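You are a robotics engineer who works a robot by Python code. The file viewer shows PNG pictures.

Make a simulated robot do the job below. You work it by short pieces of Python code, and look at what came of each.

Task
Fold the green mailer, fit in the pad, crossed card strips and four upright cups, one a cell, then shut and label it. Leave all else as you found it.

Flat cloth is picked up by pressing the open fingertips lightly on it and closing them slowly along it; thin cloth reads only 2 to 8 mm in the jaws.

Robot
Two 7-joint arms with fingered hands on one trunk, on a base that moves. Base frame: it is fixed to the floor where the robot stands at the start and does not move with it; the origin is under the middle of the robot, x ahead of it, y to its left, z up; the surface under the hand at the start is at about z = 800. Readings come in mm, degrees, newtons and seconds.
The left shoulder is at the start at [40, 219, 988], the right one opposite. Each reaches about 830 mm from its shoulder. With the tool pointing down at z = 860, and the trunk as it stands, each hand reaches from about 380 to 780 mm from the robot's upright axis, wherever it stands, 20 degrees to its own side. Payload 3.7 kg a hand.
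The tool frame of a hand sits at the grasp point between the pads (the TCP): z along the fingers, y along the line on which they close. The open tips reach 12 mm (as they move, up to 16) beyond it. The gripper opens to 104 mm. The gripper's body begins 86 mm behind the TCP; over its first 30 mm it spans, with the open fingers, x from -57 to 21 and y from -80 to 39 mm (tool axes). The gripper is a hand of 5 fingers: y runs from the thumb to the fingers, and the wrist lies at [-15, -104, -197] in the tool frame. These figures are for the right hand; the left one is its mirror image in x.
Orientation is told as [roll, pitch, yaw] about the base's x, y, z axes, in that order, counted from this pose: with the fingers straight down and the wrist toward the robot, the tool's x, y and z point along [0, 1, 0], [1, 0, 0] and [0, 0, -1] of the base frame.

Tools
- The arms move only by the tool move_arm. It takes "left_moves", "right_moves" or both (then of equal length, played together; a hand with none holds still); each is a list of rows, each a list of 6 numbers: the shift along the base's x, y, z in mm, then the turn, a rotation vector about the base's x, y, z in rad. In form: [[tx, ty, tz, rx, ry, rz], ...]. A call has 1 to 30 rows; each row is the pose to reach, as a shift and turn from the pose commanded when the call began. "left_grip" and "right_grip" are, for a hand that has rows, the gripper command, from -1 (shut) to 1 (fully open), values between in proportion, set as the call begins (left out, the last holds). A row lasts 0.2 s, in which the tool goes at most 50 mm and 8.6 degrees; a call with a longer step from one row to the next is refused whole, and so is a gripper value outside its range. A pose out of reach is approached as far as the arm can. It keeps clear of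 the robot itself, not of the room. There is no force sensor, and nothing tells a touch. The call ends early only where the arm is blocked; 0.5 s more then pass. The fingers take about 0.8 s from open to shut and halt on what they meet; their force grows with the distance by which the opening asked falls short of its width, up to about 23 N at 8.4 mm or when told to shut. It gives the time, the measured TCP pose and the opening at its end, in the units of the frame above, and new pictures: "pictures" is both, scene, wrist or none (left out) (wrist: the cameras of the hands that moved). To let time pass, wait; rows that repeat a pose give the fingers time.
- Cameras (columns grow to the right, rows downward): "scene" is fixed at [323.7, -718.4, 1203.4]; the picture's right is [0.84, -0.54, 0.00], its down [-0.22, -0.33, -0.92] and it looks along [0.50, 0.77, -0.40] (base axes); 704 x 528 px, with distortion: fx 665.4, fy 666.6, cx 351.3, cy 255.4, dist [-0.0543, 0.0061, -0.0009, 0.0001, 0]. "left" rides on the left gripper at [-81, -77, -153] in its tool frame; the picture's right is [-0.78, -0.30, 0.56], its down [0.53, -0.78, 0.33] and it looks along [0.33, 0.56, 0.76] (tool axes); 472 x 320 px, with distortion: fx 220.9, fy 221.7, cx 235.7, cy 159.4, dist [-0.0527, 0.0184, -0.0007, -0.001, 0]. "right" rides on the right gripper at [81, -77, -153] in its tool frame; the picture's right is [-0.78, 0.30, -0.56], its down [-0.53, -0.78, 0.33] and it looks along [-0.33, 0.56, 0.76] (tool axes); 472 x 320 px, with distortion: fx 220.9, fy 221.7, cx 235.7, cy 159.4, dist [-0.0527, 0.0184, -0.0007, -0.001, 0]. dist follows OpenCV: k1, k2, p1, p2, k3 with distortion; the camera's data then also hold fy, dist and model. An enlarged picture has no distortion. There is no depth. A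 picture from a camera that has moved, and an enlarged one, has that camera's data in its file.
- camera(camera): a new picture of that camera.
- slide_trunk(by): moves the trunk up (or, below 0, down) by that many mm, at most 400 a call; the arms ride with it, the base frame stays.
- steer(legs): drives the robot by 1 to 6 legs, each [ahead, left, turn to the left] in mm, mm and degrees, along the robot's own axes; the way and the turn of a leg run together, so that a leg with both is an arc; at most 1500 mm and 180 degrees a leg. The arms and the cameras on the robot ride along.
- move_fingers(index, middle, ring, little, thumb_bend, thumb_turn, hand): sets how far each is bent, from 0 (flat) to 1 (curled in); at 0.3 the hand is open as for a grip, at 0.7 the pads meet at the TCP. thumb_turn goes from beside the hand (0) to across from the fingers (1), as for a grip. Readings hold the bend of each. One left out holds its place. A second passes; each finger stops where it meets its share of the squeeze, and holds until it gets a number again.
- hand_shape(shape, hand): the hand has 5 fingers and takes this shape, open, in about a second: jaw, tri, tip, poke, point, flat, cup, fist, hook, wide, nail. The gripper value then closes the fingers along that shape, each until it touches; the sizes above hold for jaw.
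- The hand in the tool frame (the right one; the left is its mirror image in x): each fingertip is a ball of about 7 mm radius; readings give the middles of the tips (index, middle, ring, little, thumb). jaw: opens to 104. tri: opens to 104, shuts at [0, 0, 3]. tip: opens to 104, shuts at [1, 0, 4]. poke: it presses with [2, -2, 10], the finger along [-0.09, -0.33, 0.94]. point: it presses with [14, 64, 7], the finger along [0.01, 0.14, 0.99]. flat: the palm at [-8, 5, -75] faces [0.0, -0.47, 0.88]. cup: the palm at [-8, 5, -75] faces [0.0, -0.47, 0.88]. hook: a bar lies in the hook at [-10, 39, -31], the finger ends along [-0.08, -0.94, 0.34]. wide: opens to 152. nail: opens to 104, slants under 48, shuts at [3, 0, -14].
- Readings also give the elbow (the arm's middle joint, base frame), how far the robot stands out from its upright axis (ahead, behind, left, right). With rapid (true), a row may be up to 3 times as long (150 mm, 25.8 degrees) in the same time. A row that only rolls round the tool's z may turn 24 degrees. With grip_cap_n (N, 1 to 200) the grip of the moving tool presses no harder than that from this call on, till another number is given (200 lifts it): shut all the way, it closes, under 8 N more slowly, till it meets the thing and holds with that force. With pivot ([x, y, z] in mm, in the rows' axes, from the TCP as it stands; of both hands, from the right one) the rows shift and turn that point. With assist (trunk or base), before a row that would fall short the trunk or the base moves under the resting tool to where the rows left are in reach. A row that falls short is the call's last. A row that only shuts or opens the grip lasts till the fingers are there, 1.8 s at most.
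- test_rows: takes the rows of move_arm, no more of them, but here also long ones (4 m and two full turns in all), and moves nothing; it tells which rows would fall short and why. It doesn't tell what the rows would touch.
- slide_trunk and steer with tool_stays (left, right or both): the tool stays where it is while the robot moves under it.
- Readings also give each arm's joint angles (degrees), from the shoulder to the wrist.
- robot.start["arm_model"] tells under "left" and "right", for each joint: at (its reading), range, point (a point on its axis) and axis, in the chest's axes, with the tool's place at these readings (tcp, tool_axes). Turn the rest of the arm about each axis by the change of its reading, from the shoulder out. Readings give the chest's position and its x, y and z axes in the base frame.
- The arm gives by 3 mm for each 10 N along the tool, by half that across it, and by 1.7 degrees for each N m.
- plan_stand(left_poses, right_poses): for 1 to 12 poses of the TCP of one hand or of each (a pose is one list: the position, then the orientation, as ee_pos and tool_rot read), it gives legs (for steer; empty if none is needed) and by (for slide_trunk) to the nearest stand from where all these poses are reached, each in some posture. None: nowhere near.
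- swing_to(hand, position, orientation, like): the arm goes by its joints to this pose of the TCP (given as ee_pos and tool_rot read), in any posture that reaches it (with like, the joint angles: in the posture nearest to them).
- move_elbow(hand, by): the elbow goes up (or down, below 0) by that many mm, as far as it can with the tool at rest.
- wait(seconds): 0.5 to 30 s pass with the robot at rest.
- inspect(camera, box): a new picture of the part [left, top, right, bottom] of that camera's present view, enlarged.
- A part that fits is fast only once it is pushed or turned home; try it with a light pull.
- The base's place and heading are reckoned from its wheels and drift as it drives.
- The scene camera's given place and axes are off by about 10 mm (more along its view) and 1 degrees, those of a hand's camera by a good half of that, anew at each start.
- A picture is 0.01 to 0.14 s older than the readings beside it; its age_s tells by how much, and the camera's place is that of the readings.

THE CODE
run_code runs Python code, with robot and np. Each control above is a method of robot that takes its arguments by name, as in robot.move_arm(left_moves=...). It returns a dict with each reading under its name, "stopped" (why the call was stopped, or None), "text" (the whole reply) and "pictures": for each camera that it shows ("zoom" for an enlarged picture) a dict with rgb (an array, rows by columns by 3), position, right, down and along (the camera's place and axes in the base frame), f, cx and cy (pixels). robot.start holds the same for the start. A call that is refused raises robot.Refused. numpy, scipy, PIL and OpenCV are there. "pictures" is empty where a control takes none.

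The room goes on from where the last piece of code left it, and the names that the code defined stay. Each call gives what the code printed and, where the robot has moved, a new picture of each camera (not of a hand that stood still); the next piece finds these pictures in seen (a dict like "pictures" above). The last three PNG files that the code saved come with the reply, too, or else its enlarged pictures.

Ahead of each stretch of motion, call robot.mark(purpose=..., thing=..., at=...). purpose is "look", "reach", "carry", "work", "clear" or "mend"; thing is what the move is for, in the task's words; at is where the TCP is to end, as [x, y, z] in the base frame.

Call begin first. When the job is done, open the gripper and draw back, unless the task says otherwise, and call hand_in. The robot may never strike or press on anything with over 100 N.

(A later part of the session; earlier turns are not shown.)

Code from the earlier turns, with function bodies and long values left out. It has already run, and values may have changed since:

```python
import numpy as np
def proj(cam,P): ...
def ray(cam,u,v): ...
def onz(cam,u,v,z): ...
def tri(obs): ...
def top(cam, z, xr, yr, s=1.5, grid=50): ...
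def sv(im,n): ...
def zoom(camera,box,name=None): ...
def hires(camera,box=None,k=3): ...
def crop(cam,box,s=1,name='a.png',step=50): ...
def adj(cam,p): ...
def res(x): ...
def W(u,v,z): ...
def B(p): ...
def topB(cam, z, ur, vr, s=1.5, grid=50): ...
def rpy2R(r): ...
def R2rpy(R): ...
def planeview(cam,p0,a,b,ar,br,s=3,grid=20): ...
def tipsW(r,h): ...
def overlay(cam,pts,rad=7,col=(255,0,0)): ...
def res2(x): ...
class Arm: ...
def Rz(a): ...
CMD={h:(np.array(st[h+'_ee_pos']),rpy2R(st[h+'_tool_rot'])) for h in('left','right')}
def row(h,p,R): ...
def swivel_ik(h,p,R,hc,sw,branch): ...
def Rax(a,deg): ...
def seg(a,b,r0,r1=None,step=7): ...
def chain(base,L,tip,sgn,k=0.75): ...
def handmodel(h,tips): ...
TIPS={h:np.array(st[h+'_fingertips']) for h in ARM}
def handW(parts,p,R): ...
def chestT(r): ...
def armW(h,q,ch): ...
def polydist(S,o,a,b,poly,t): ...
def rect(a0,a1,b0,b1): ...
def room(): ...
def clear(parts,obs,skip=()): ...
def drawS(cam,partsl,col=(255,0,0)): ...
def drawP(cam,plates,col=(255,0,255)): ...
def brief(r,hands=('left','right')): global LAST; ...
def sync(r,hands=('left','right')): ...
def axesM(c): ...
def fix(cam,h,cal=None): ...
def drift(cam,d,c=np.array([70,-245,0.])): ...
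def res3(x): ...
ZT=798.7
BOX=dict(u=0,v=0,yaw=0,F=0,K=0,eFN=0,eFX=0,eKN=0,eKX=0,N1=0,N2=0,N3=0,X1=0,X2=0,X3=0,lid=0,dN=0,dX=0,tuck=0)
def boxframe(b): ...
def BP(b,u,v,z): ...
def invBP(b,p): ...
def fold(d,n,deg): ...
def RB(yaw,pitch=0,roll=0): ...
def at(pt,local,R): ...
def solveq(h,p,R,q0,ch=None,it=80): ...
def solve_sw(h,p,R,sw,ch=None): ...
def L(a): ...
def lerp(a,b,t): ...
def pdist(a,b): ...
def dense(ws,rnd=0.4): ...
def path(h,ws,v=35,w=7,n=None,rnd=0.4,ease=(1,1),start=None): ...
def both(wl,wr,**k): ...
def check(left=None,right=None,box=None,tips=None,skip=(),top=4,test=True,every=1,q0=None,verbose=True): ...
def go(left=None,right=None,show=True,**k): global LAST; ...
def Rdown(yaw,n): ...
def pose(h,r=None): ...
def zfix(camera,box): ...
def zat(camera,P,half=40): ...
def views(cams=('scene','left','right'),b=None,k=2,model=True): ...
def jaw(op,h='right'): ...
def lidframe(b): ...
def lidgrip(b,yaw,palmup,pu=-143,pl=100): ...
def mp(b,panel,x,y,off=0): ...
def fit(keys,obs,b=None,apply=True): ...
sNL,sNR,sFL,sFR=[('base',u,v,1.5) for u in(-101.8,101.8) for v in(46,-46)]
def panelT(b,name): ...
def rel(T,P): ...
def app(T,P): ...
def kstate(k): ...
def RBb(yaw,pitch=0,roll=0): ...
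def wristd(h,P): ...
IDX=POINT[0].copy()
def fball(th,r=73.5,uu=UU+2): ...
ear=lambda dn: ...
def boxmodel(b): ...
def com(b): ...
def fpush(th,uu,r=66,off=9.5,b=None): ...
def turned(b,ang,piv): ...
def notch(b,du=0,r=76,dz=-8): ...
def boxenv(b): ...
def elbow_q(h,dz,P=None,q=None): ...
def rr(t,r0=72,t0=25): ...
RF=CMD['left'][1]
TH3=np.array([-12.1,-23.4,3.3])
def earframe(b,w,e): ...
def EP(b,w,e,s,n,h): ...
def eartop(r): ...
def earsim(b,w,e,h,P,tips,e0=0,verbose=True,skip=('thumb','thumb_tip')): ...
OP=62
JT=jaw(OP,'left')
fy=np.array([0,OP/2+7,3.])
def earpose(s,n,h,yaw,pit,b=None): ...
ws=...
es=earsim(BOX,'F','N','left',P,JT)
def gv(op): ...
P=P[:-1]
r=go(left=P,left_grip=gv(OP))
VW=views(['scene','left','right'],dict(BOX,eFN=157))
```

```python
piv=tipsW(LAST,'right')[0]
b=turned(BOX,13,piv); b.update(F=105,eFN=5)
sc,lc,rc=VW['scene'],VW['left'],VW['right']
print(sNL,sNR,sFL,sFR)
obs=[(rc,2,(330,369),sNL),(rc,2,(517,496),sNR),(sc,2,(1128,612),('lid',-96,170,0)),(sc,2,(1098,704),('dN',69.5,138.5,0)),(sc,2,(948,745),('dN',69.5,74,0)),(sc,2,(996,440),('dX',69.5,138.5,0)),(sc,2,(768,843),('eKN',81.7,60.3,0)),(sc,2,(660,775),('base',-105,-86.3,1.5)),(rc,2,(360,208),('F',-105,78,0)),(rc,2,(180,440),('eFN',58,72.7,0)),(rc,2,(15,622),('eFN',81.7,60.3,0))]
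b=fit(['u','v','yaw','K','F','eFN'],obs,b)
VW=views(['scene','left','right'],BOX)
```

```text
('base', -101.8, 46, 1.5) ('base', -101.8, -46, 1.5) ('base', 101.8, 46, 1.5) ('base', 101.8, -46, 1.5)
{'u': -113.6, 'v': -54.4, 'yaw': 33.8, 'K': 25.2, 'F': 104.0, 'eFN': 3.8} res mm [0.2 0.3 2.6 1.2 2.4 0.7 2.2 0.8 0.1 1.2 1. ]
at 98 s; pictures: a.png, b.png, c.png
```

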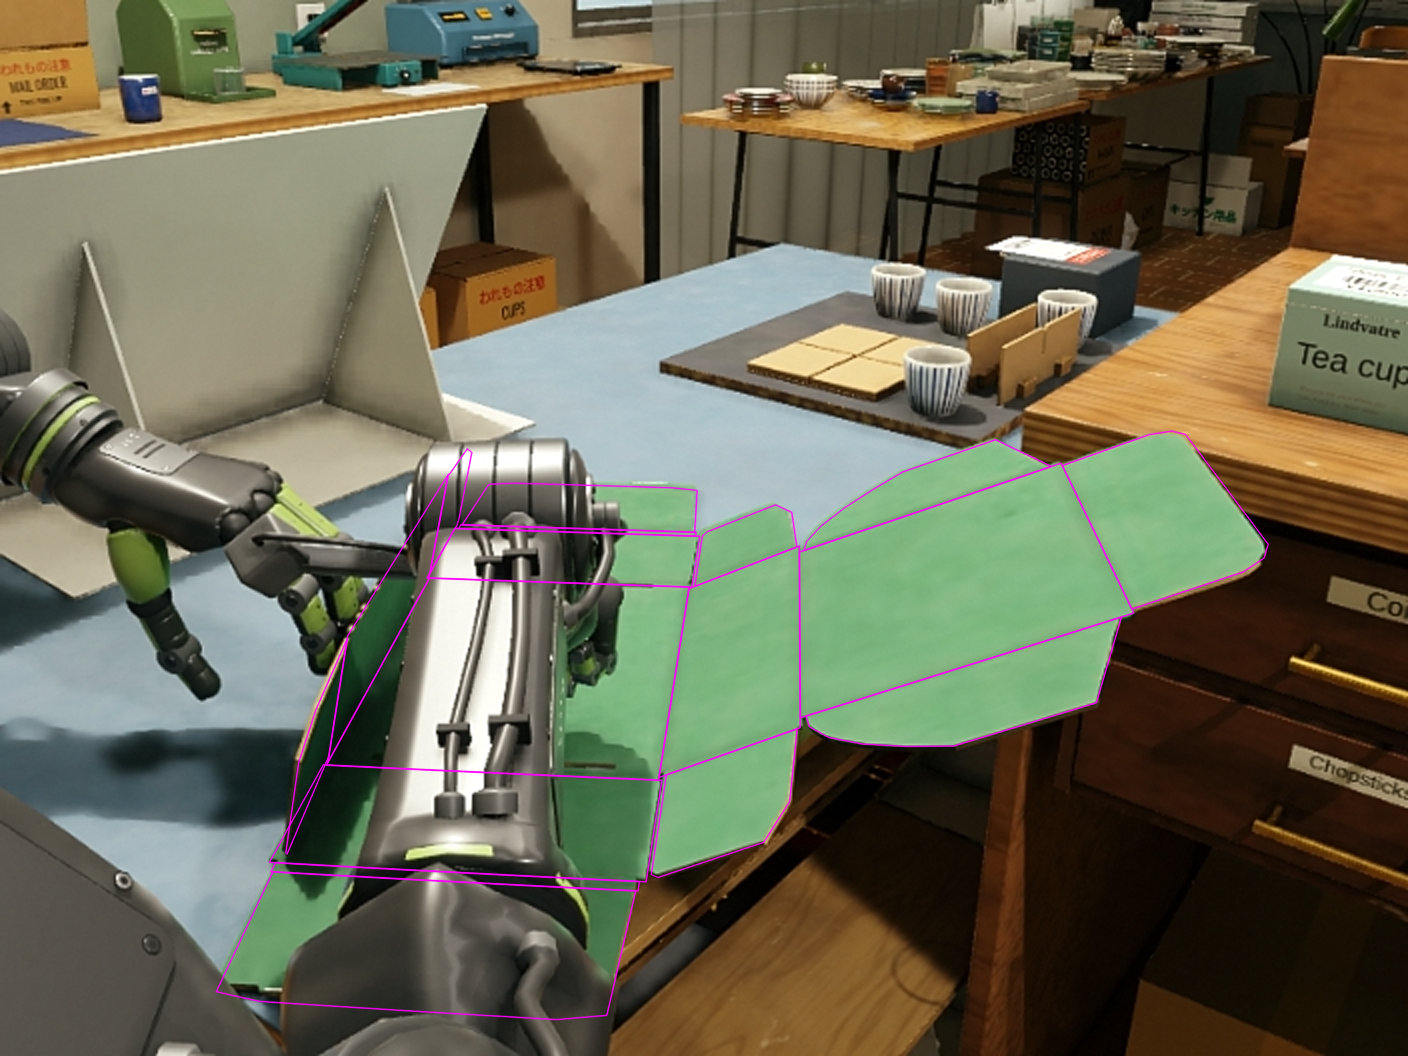

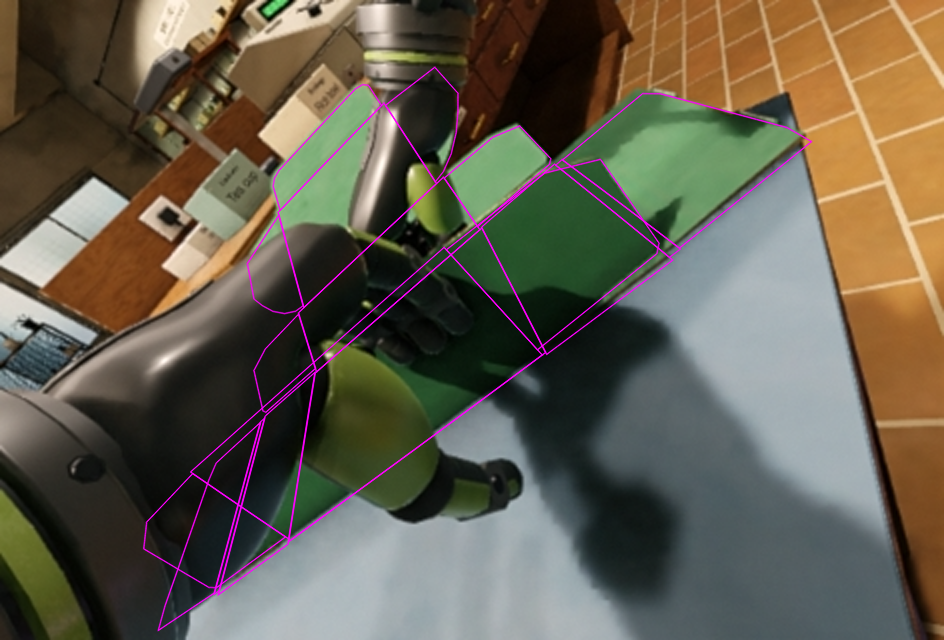

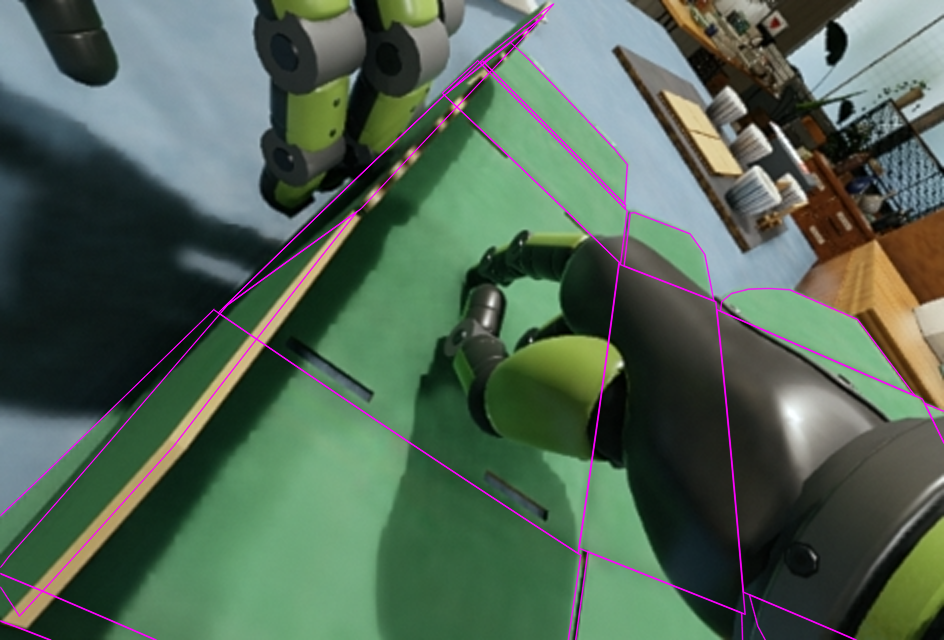

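```python
b71=dict(BOX,F=71,eFN=2)
ipt=tipsW(LAST,'right')[0]; print('holder',invBP(BOX,ipt))
# right hand swivels about its fingertip to make room
pivR=CMD['right'][0]+CMD['right'][1]@IDX
RR=at(pivR,IDX,RBb(42,-5))
JO=jaw(104,'left'); fi=JO[0]
def ep(s,n,h,yaw,pit,roll): return at(EP(b71,'F','N',s,n,h),fi,RBb(yaw,pit,roll))
def pol(e,r,off=8.5):
    e=np.radians(e); return -r*np.cos(e)-off*np.sin(e), r*np.sin(e)-off*np.cos(e)
ws=[ep(-35,-25,55,-70,-10,-10),ep(-72,-30,36,-42,-7,-30),ep(*pol(10,70),33,-40,-7,-33),ep(*pol(35,68),30,-38,-8,-30),ep(*pol(60,66),28,-40,-10,-20),ep(-32,58,28,-52,-13,-10),ep(-16,59,32,-70,-16,-3),ep(0,56,38,-85,-17,0)]
PL,PR=both(ws,[RR],v=24,rnd=0.35)
PR=path('right',[RR],w=6); 
es=earsim(b71,'F','N','left',PL,JO)
wl,q=check(left=PL,right=PR+[PR[-1]]*(len(PL)-len(PR)),box=[dict(b71,eFN=min(e,175),F=71 if i>3 else 100-i*8) for i,e in enumerate(es)],tips=dict(left=JO),top=18,skip=(('index_tip','base'),))
```

```text
holder [-18.90634581  10.29321248   9.94916814]
[(162, 'little_tip', 63, 69), (180, 'little', 46, 77), (347, 'middle', 3, 62), (278, 'ring_tip', 23, 54), (269, 'little_tip', 42, 70), (-18, 'index', 52, 67), (-18, 'index_tip', 60, 46), (-17, 'index_tip', 67, 41), (-13, 'index_tip', 74, 37), (2, 'index_tip', 71, 34), (20, 'index_tip', 68, 32), (39, 'index', 64, 47), (77, 'little', 13, 58), (114, 'little', 17, 62), (121, 'little', 21, 76), (128, 'little', 31, 73), (134, 'little', 39, 75), (136, 'little', 48, 77), (139, 'little', 59, 73), (141, 'little', 66, 68), (141, 'little', 69, 68)]
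21 rows; closest: [(-7.9, 'l:ring_tip', 'F', 0), (-7.8, 'l:middle_tip', 'F', 0), (-7.7, 'l:index_tip', 'F', 0), (-6.9, 'l:middle', 'F', 0), (-6.6, 'l:ring', 'F', 0), (-5.7, 'l:index_tip', 'eFN', 0), (-4.9, 'l:index', 'F', 0), (-4.9, 'r:index_tip', 'table', 0), (-3.1, 'l:index', 'eFN', 0), (-2.4, 'r:index', 'base', 0), (-2.0, 'l:middle_tip', 'eFN', 0), (-0.1, 'l:little', 'eFN', 20), (0.1, 'l:middle', 'eFN', 0), (0.3, 'l:little_tip', 'eFN', 12), (0.6, 'r:index', 'table', 0), (1.6, 'l:ring_tip', 'eFN', 1), (1.7, 'l:little_tip', 'F', 0), (3.3, 'l:little', 'F', 13)]
  arm: [(48.2, 'l:ring_tip', 'r:index', 20), (50.1, 'l:ring', 'r:index', 20), (53.7, 'l:ring_tip', 'r:palm', 0)]
   left q [23, 28, -48, 115, 32, -53, 7] elbow [-511.  337.  929.]
   right q [45, 25, -46, 68, 80, -65, -56] elbow [-421. -360.  990.]
   ['every row is in reach']
at 98 s; pictures: scene
```

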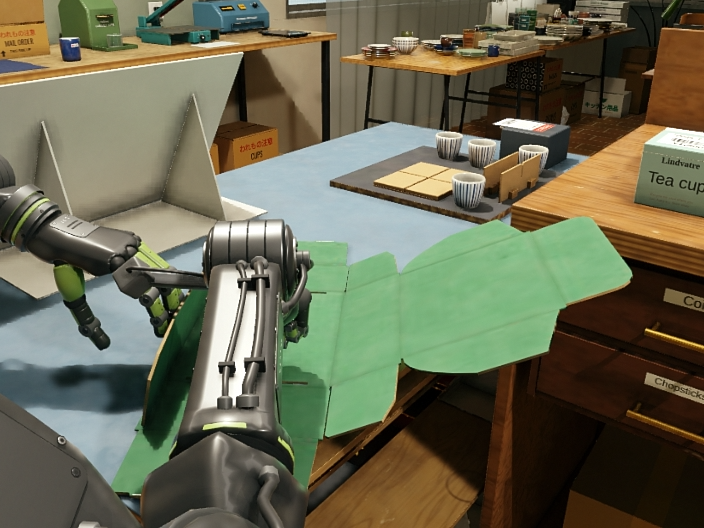

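```python
JT=TIPS['left'].copy()
ws=[ep(-12,-30,42,-85,-14,-3),ep(-62,-34,38,-55,-8,-22),ep(-72,-22,35,-42,-7,-30)]
PL,PR=both(ws,[RR],v=28,rnd=0.4)
wl,q=check(left=PL,right=PR,box=[dict(b71,F=max(71,100-i*12)) for i in range(len(PL))],tips=dict(left=JT),top=8,skip=(('index_tip','base'),))
robot.mark(purpose='mend',thing='near ear of the front wall',at=PL[-1][0].tolist())
r=go(left=PL,right=PR)
BOX.update(F=71,eFN=2)
VW=views(['scene','left','right'],BOX)
```

```text
11 rows; closest: [(-4.9, 'r:index_tip', 'table', 0), (-2.4, 'r:index', 'base', 0), (0.1, 'l:thumb_tip', 'table', 4), (0.6, 'r:index', 'table', 0), (3.5, 'l:ring_tip', 'table', 10), (4.1, 'l:thumb', 'table', 4), (6.2, 'l:little_tip', 'table', 10), (7.9, 'l:ring', 'table', 10)]
  arm: [(70.5, 'l:ring', 'r:palm', 0), (72.5, 'l:ring', 'r:index', 0), (91.7, 'l:index', 'r:cam', 1)]
   left q [-14, 17, -39, 132, 0, -58, 44] elbow [-696.  281.  885.]
   right q [45, 25, -46, 68, 80, -65, -57] elbow [-421. -359.  989.]
   ['every row is in reach']
t 100.9 stopped: None robot [67.7, -245.5, 19.3] chest [69.0, -246.1, 1185.7]
  left B [-382.2  -39.4  819.7] rpyB [-29.8  -6.9  -8.3] open 61.4 q [-14, 17, -38, 132, 0, -59, 44] elbowB [-699.  279.  885.]
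  right B [-135.9 -120.5  800.8] rpyB [-0.1 -6.3 75.8] open 0.1 q [45, 25, -44, 69, 80, -66, -57] elbowB [-423. -360.  988.]
   left lag [ 1.4 -0.1  1.2] deg 0.2 tipsB [[-345.9, -52.2, 824.0], [-342.8, -37.0, 815.7], [-338.3, -21.8, 810.3], [-334.6, -3.4, 813.1], [-420.8, -35.4, 812.3]]
   right lag [ 1.5 -0.9  6.1] deg 1.3 tipsB [[-134.3, -56.1, 807.4], [-129.7, -135.7, 857.0], [-116.3, -143.1, 862.7], [-104.1, -146.8, 866.5], [-147.2, -88.7, 831.1]]
at 101 s; pictures: scene, right, left, a.png, b.png, c.png
```

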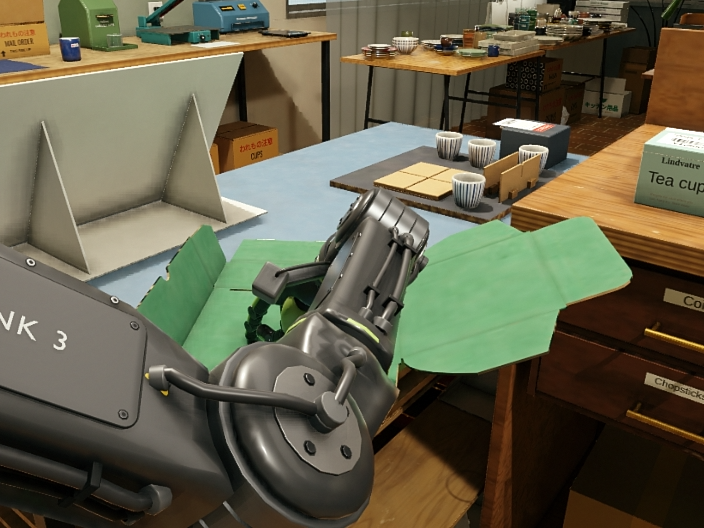

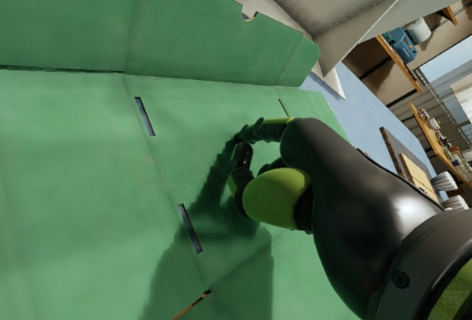

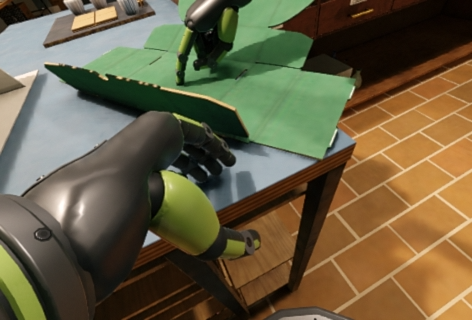

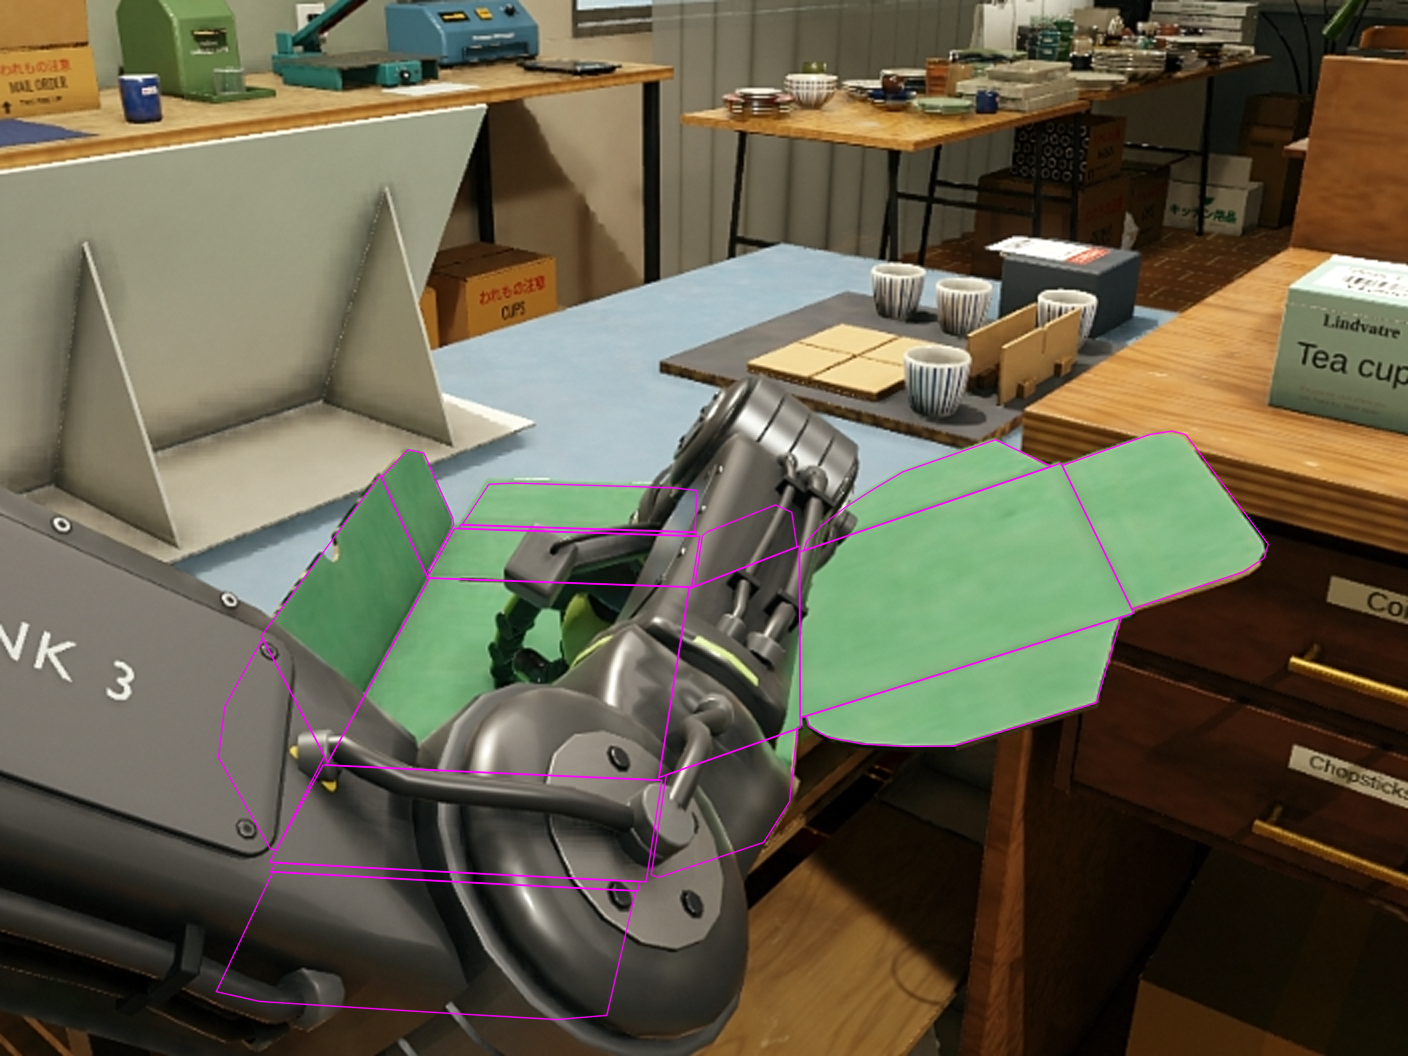

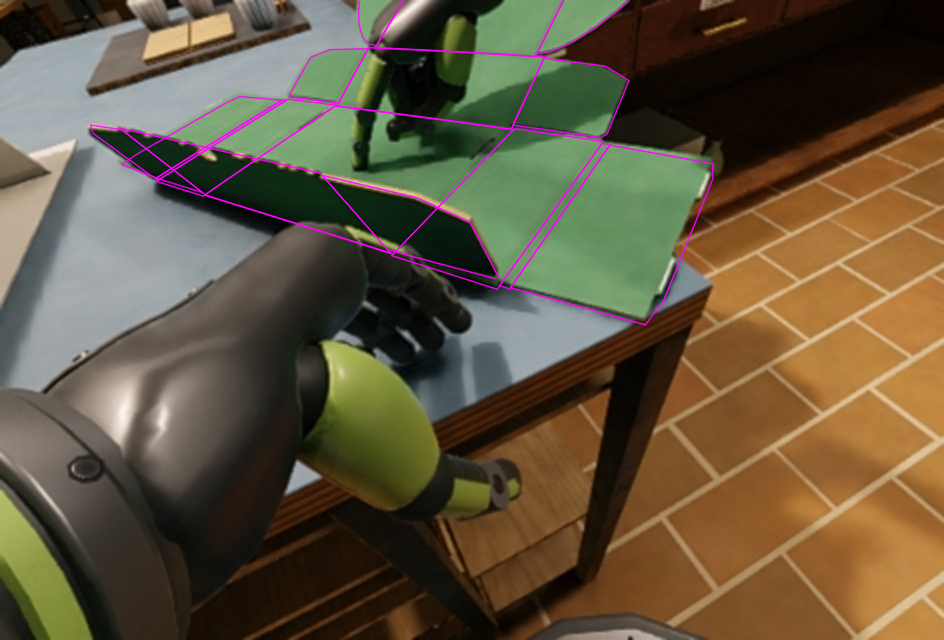

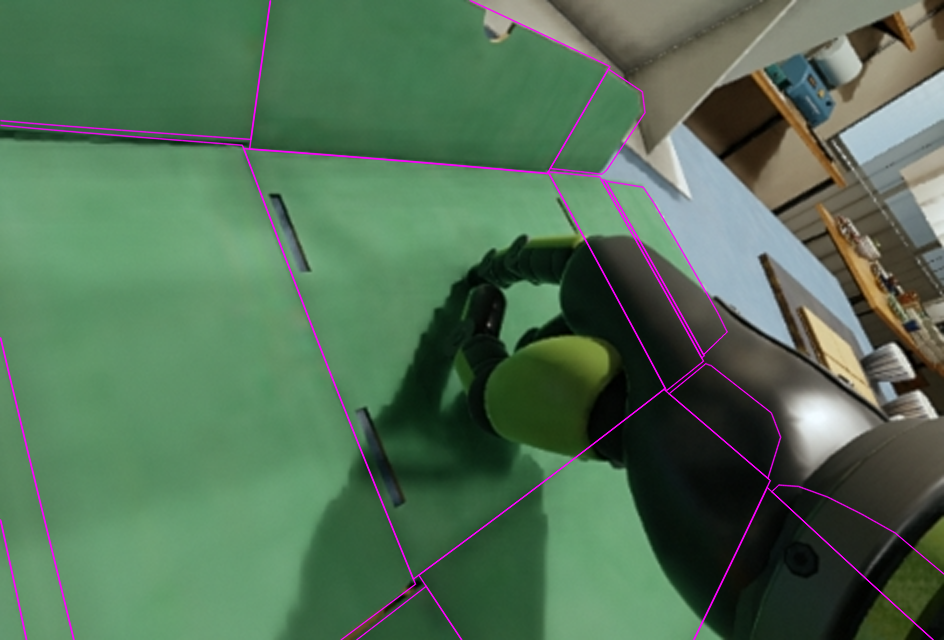

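```python
fl=JO[3]
def epl(s,n,h,yaw,pit,roll): return at(EP(BOX,'F','N',s,n,h),fl,RBb(yaw,pit,roll))
b71=dict(BOX)
ws=[ep(*pol(5,70),32,-39,-7,-31),ep(*pol(25,69),28,-35,-9,-30),ep(*pol(45,70),27,-30,-11,-26),epl(*pol(68,42),42,-34,-14,-18),epl(*pol(92,50),48,-50,-15,-10),epl(*pol(115,55),52,-68,-15,-4),epl(*pol(135,62),54,-84,-16,0)]
PL=path('left',ws,v=16,rnd=0.35)
es=earsim(BOX,'F','N','left',PL,JO)
wl,q=check(left=PL,box=[dict(BOX,eFN=min(e,175)) for i,e in enumerate(es)],tips=dict(left=JO),top=18,skip=('eFN',))
o,M=earframe(BOX,'F','N'); print(((PL[-1][0]+JO@PL[-1][1].T-o)@M).round(0))
```

```text
[(-5, 'index_tip', 73, 34), (5, 'index_tip', 70, 32), (17, 'index_tip', 69, 30), (28, 'index_tip', 69, 28), (39, 'index_tip', 69, 27), (49, 'index_tip', 74, 26), (60, 'ring', 49, 41), (75, 'little_tip', 43, 44), (85, 'little_tip', 47, 46), (94, 'little_tip', 50, 48), (103, 'little_tip', 52, 50), (112, 'little', 50, 71), (121, 'little', 53, 72), (130, 'little', 56, 73), (136, 'little', 58, 74), (138, 'little', 59, 74)]
16 rows; closest: [(-8.2, 'r:index_tip', 'base', 0), (-5.8, 'r:index_tip', 'table', 0), (-3.3, 'r:index', 'base', 0), (-0.3, 'r:index', 'table', 0), (7.3, 'l:ring_tip', 'table', 0), (8.9, 'l:thumb_tip', 'table', 15), (11.6, 'r:thumb', 'base', 0), (12.0, 'l:ring', 'table', 0), (12.3, 'l:middle_tip', 'table', 0), (12.4, 'l:thumb_tip', 'N3', 7), (13.7, 'l:thumb', 'table', 15), (13.8, 'l:ring_tip', 'N1', 3), (14.6, 'r:thumb', 'table', 0), (15.3, 'l:middle_tip', 'N1', 2), (15.3, 'r:thumb_tip', 'base', 0), (15.7, 'l:little_tip', 'table', 0), (16.8, 'l:thumb', 'N3', 7), (17.0, 'l:middle', 'table', 0)]
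  arm: [(53.5, 'l:ring_tip', 'r:index', 15), (54.5, 'l:little_tip', 'r:index', 15), (56.9, 'l:ring_tip', 'r:thumb_tip', 13)]
   left q [18, 23, -43, 116, 29, -58, 2] elbow [-533.  309.  907.]
   ['every row is in reach']
[[-10.  55.  30.]
 [  7.  54.  30.]
 [ 24.  53.  34.]
 [ 38.  50.  54.]
 [-16. -63.  37.]]
at 101 s; pictures: scene
```

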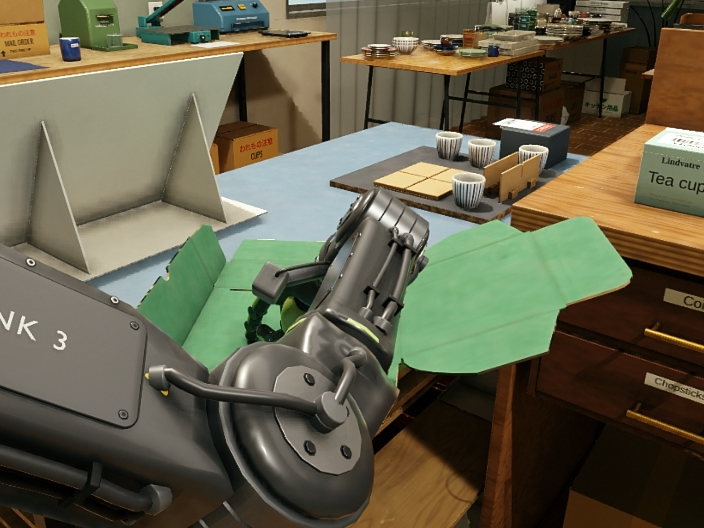

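```python
robot.mark(purpose='work',thing='near ear of the front wall',at=PL[-1][0].tolist())
r=go(left=PL[:6],left_grip=1)
VW=views(['left','right'],dict(BOX,eFN=49))
```

```text
t 102.6 stopped: None robot [67.7, -245.5, 19.3] chest [68.6, -245.7, 1185.0]
  left B [-328.6  -99.8  832.3] rpyB [-24.3 -11.5   3. ] open 102.7 q [-1, 4, -52, 121, -26, -70, 61] elbowB [-630.  209.  869.]
   left lag [1.8 0.6 2.7] deg 0.2 tipsB [[-273.5, -103.1, 842.3], [-270.6, -88.5, 836.1], [-268.6, -72.0, 831.8], [-278.1, -51.2, 841.7], [-387.1, -103.0, 818.9]]
at 103 s; pictures: scene, left, a.png, b.png
```

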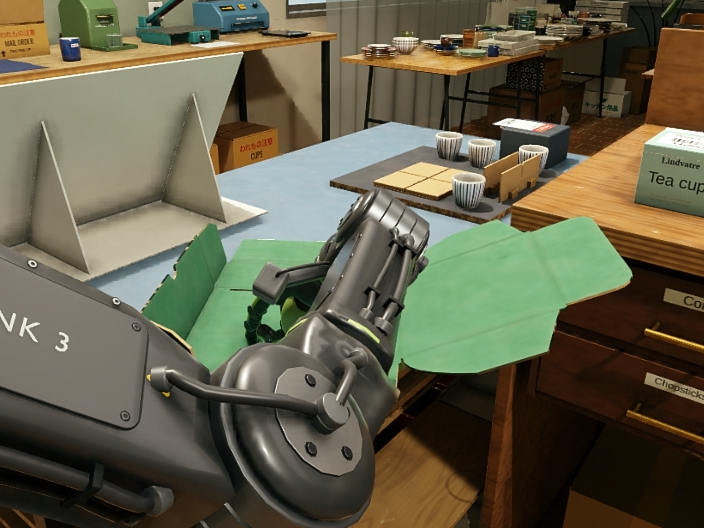

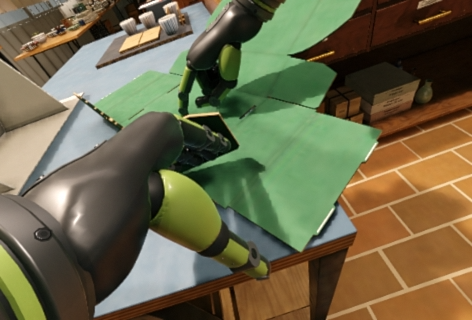

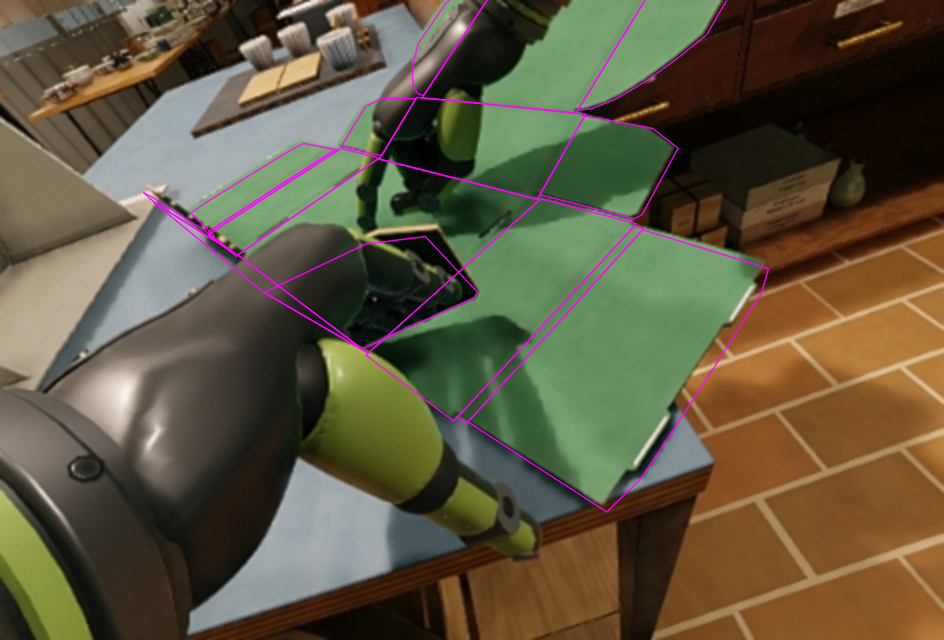

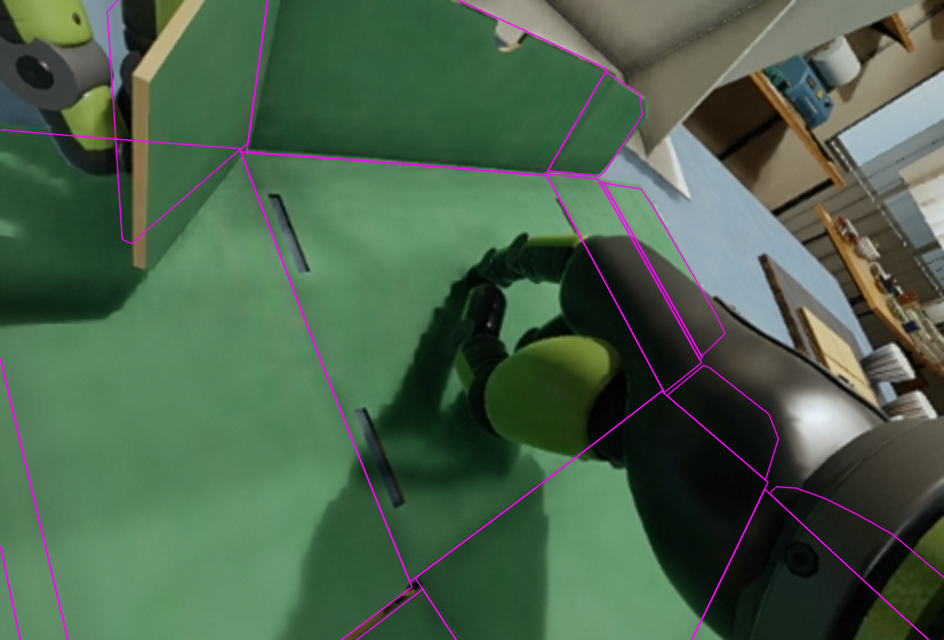

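```python
r=go(left=PL[6:15])
VW=views(['left','right'],dict(BOX,eFN=136))
```

```text
t 104.9 stopped: None robot [67.7, -245.5, 19.3] chest [70.3, -245.0, 1183.2]
  left B [-267.1  -35.9  836.3] rpyB [ -0.7 -15.9 -47.7] open 102.7 q [25, 28, -54, 117, 25, -55, 17] elbowB [-504.  335.  930.]
   left lag [1.1 2.7 2.4] deg 0.3 tipsB [[-233.6, -80.6, 849.2], [-220.6, -72.3, 849.6], [-207.5, -60.3, 851.1], [-199.3, -44.2, 871.7], [-304.9, 6.5, 817.4]]
at 105 s; pictures: scene, right, left, a.png, b.png
```

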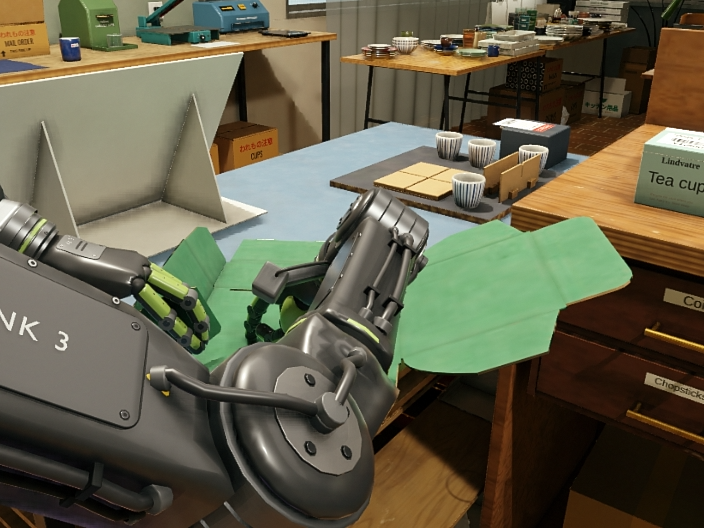

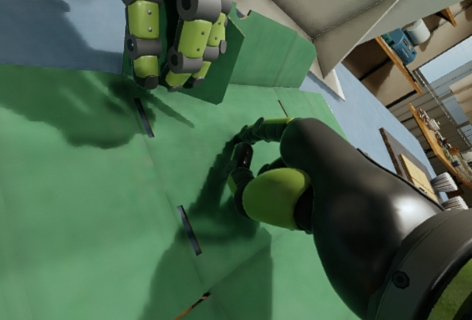

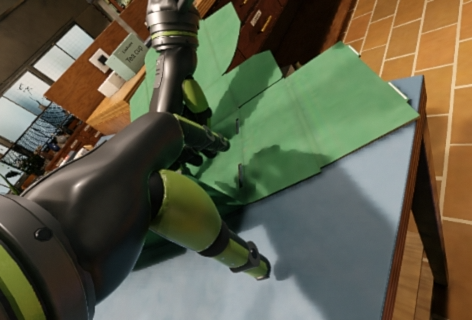

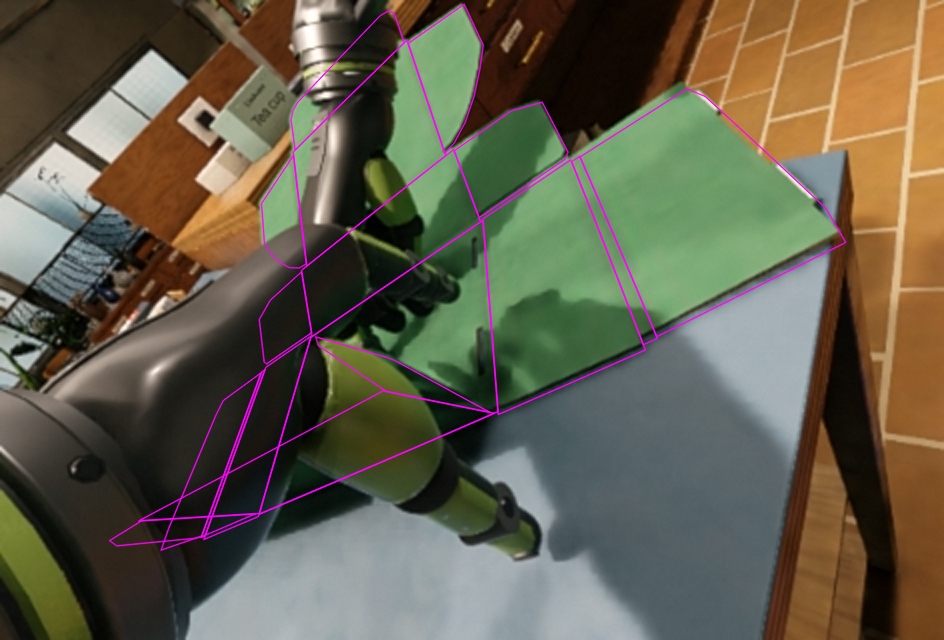

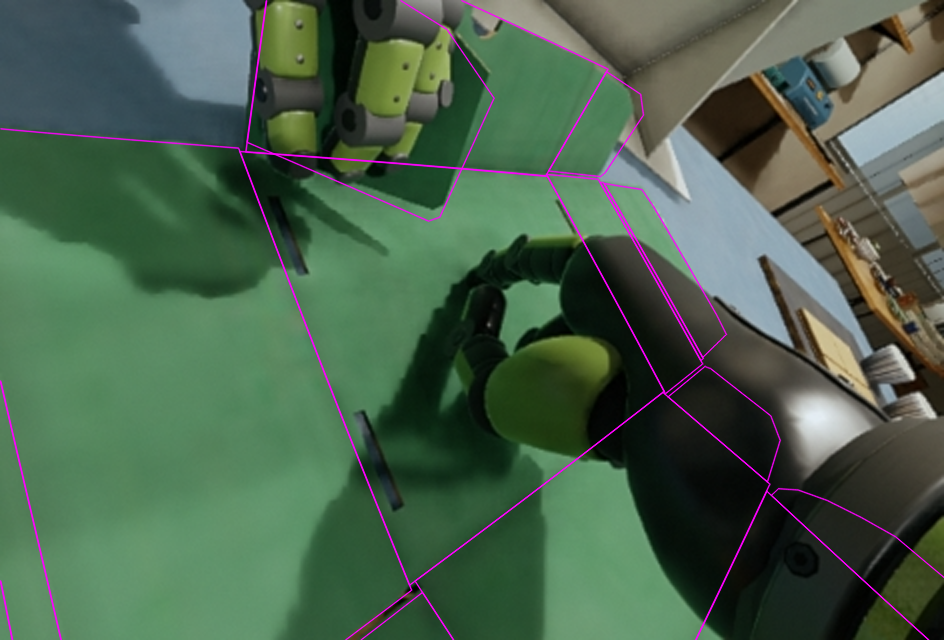

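```python
b66=dict(BOX,F=67)
PP=(EP(b66,'F','N',25,1.5,40),RBb(-90,-22))
PL=path('left',[PP],n=6,ease=(0,1))
o,M=earframe(b66,'F','N')
for i,(p,R) in enumerate(PL):
    T=p+jaw(max(0,104-26*i),'left')@R.T; print(((T-o)@M)[[3,4]].round(0).tolist(), (T[4,2]-ZT).round(0))
robot.mark(purpose='work',thing='near ear of the front wall',at=PP[0].tolist())
r=go(left=PL,left_grip=-1,grip_cap_n=9); print(r['left_fingertips'])
VW=views(['left','right'],dict(b66,eFN=177))
```

```text
[[42.0, 55.0, 52.0], [-13.0, -58.0, 41.0]] 16.0
[[47.0, 44.0, 52.0], [-3.0, -45.0, 39.0]] 20.0
[[53.0, 33.0, 53.0], [7.0, -33.0, 38.0]] 24.0
[[59.0, 23.0, 52.0], [16.0, -20.0, 37.0]] 28.0
[[64.0, 11.0, 52.0], [22.0, -7.0, 37.0]] 33.0
[[67.0, 12.0, 52.0], [25.0, -7.0, 37.0]] 33.0
t 106.9 stopped: None robot [67.7, -245.5, 19.3] chest [70.4, -244.8, 1183.2]
  left B [-235.2  -13.6  838.7] rpyB [ -0.1 -22.  -56.1] open 68.1 q [31, 37, -56, 110, 44, -37, 2] elbowB [-491.  375.  964.]
   left lag [0.8 1.6 1.1] deg 0.1 tipsB [[-211.1, -60.0, 855.6], [-208.0, -33.5, 847.1], [-190.0, -33.5, 854.4], [-177.1, -25.9, 873.7], [-252.6, 12.3, 822.8]]
[[-5.8, 54.5, 3.8], [11.5, 32.5, 4.0], [26.5, 44.5, 1.0], [41.4, 52.6, -16.6], [0.0, -34.9, 3.0]]
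at 108 s; pictures: scene, left, a.png, b.png
```

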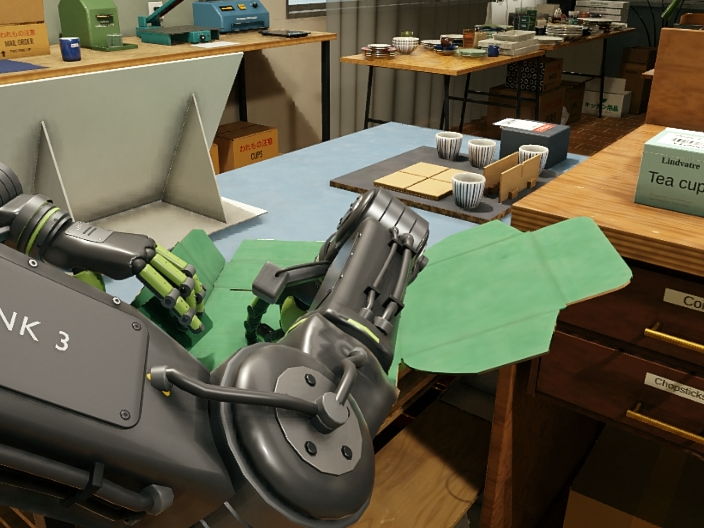

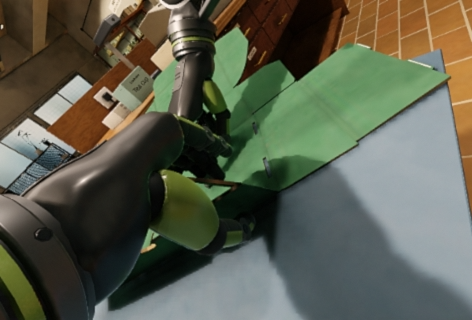

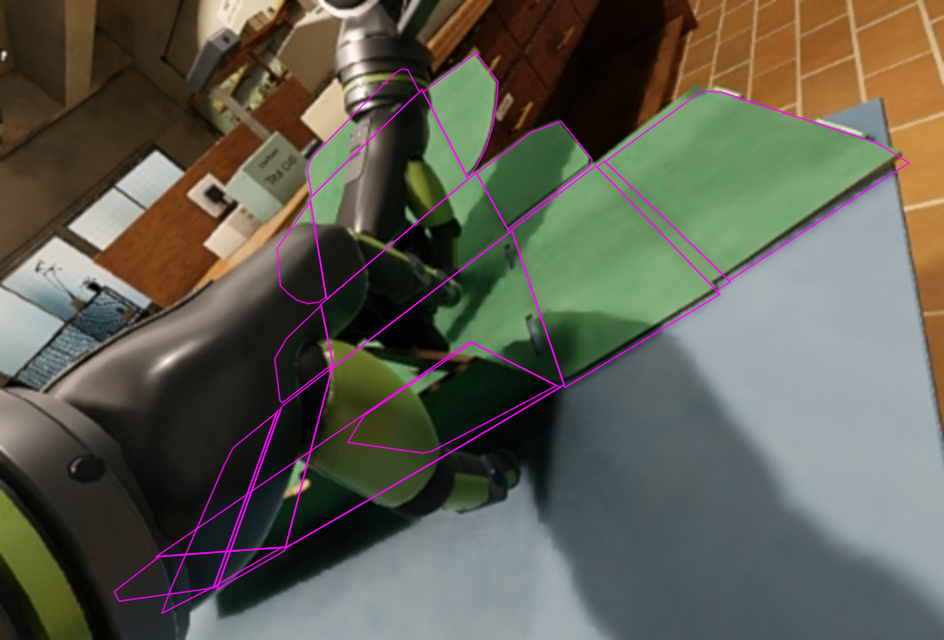

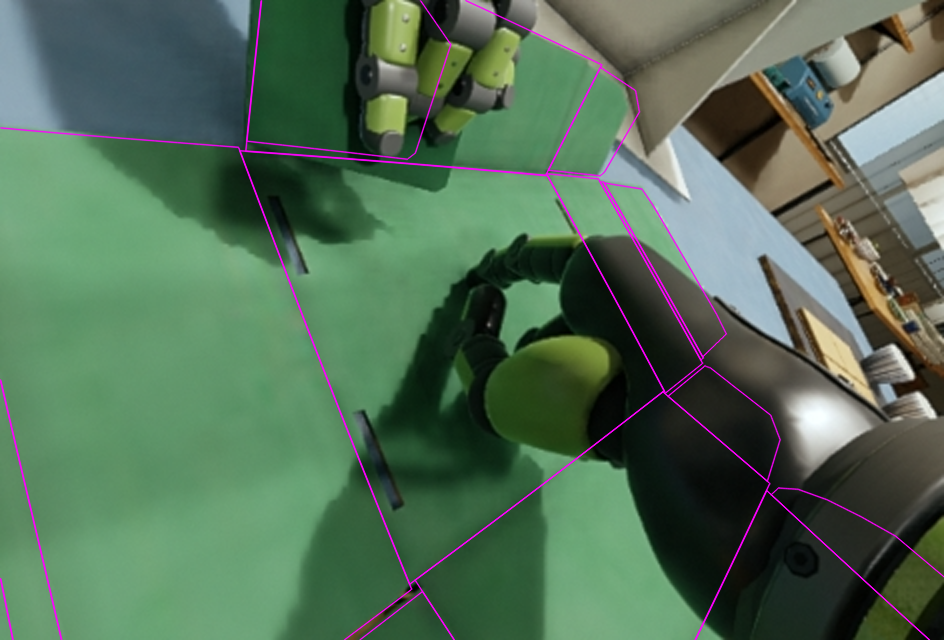

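```python
z=zfix('right',[100,0,340,130]); sv(z['rgb'],'a.png'); print(z['rgb'].shape)
z2=zfix('scene',[110,210,270,380]); sv(z2['rgb'],'b.png'); print(z2['rgb'].shape)
for F_,e_ in ((50,145),(50,150),(55,150),(45,150),(50,160)):
    bb=dict(BOX,F=F_,eFN=e_); print(F_,e_,[proj(z,mp(bb,*m)).round(0).tolist() for m in [('eFN',81.7,4.2,-1.5),('eFN',81.7,60,-1.5),('F',105,78,0)]],[proj(z2,mp(bb,*m)).round(0).tolist() for m in [('F',105,78,0),('eFX',81.7,60,0)]])
```

```text
(319, 472, 3)
(525, 704, 3)
50 145 [[242.0, 180.0], [264.0, 36.0], [365.0, 66.0]] [[298.0, 113.0], [382.0, 71.0]]
50 150 [[240.0, 177.0], [260.0, 39.0], [365.0, 66.0]] [[298.0, 113.0], [382.0, 71.0]]
55 150 [[239.0, 185.0], [267.0, 50.0], [373.0, 67.0]] [[310.0, 104.0], [390.0, 65.0]]
45 150 [[240.0, 169.0], [253.0, 29.0], [357.0, 66.0]] [[288.0, 122.0], [374.0, 78.0]]
50 160 [[232.0, 173.0], [250.0, 42.0], [365.0, 66.0]] [[298.0, 113.0], [382.0, 71.0]]
at 110 s; pictures: a.png, b.png
```

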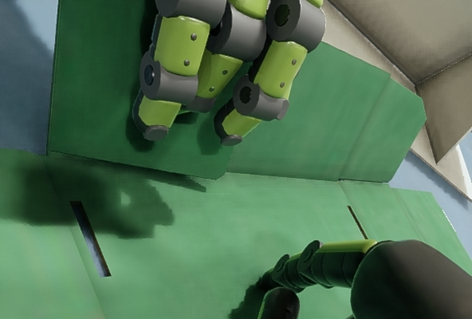

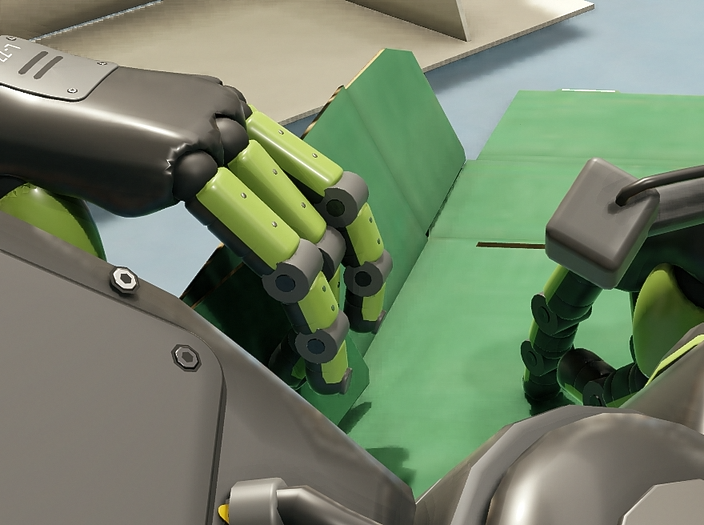

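```python
r=robot.wait(seconds=0.5); brief(r,['left']); print(r['left_fingertips'], r['left_bend'])
z=zfix('right',[100,0,340,130]); sv(z['rgb'],'a.png')
z2=zfix('left',[120,120,330,270]); sv(z2['rgb'],'b.png')
for F_,e_ in ((60,160),(60,170),(65,160),(65,170),(65,177)):
    bb=dict(BOX,F=F_,eFN=e_); print(F_,e_,[proj(z,mp(bb,*m)).round(0).tolist() for m in [('eFN',81.7,4.2,-1.5),('eFN',81.7,60,-1.5),('F',105,78,0)]])
```

```text
t 110.5 stopped: None robot [67.7, -245.5, 19.3] chest [70.6, -244.5, 1183.2]
  left B [-235.2  -13.5  839.1] rpyB [ -0.1 -22.  -56. ] open 26.1 q [31, 37, -56, 110, 44, -37, 2] elbowB [-488.  374.  965.]
[[-6.1, 35.2, 3.6], [10.7, 11.8, 4.8], [26.8, 38.1, -0.1], [41.4, 40.7, -11.6], [-1.5, -10.7, 2.4]] [0.48, 0.66, 0.46, 0.46, 0.65, 1.0]
60 160 [[227.0, 184.0], [259.0, 59.0], [380.0, 68.0]]
60 170 [[217.0, 174.0], [246.0, 54.0], [380.0, 68.0]]
65 160 [[226.0, 189.0], [265.0, 69.0], [388.0, 71.0]]
65 170 [[217.0, 176.0], [252.0, 60.0], [388.0, 71.0]]
65 177 [[208.0, 168.0], [241.0, 54.0], [388.0, 71.0]]
at 111 s; pictures: scene, left, a.png, b.png
```

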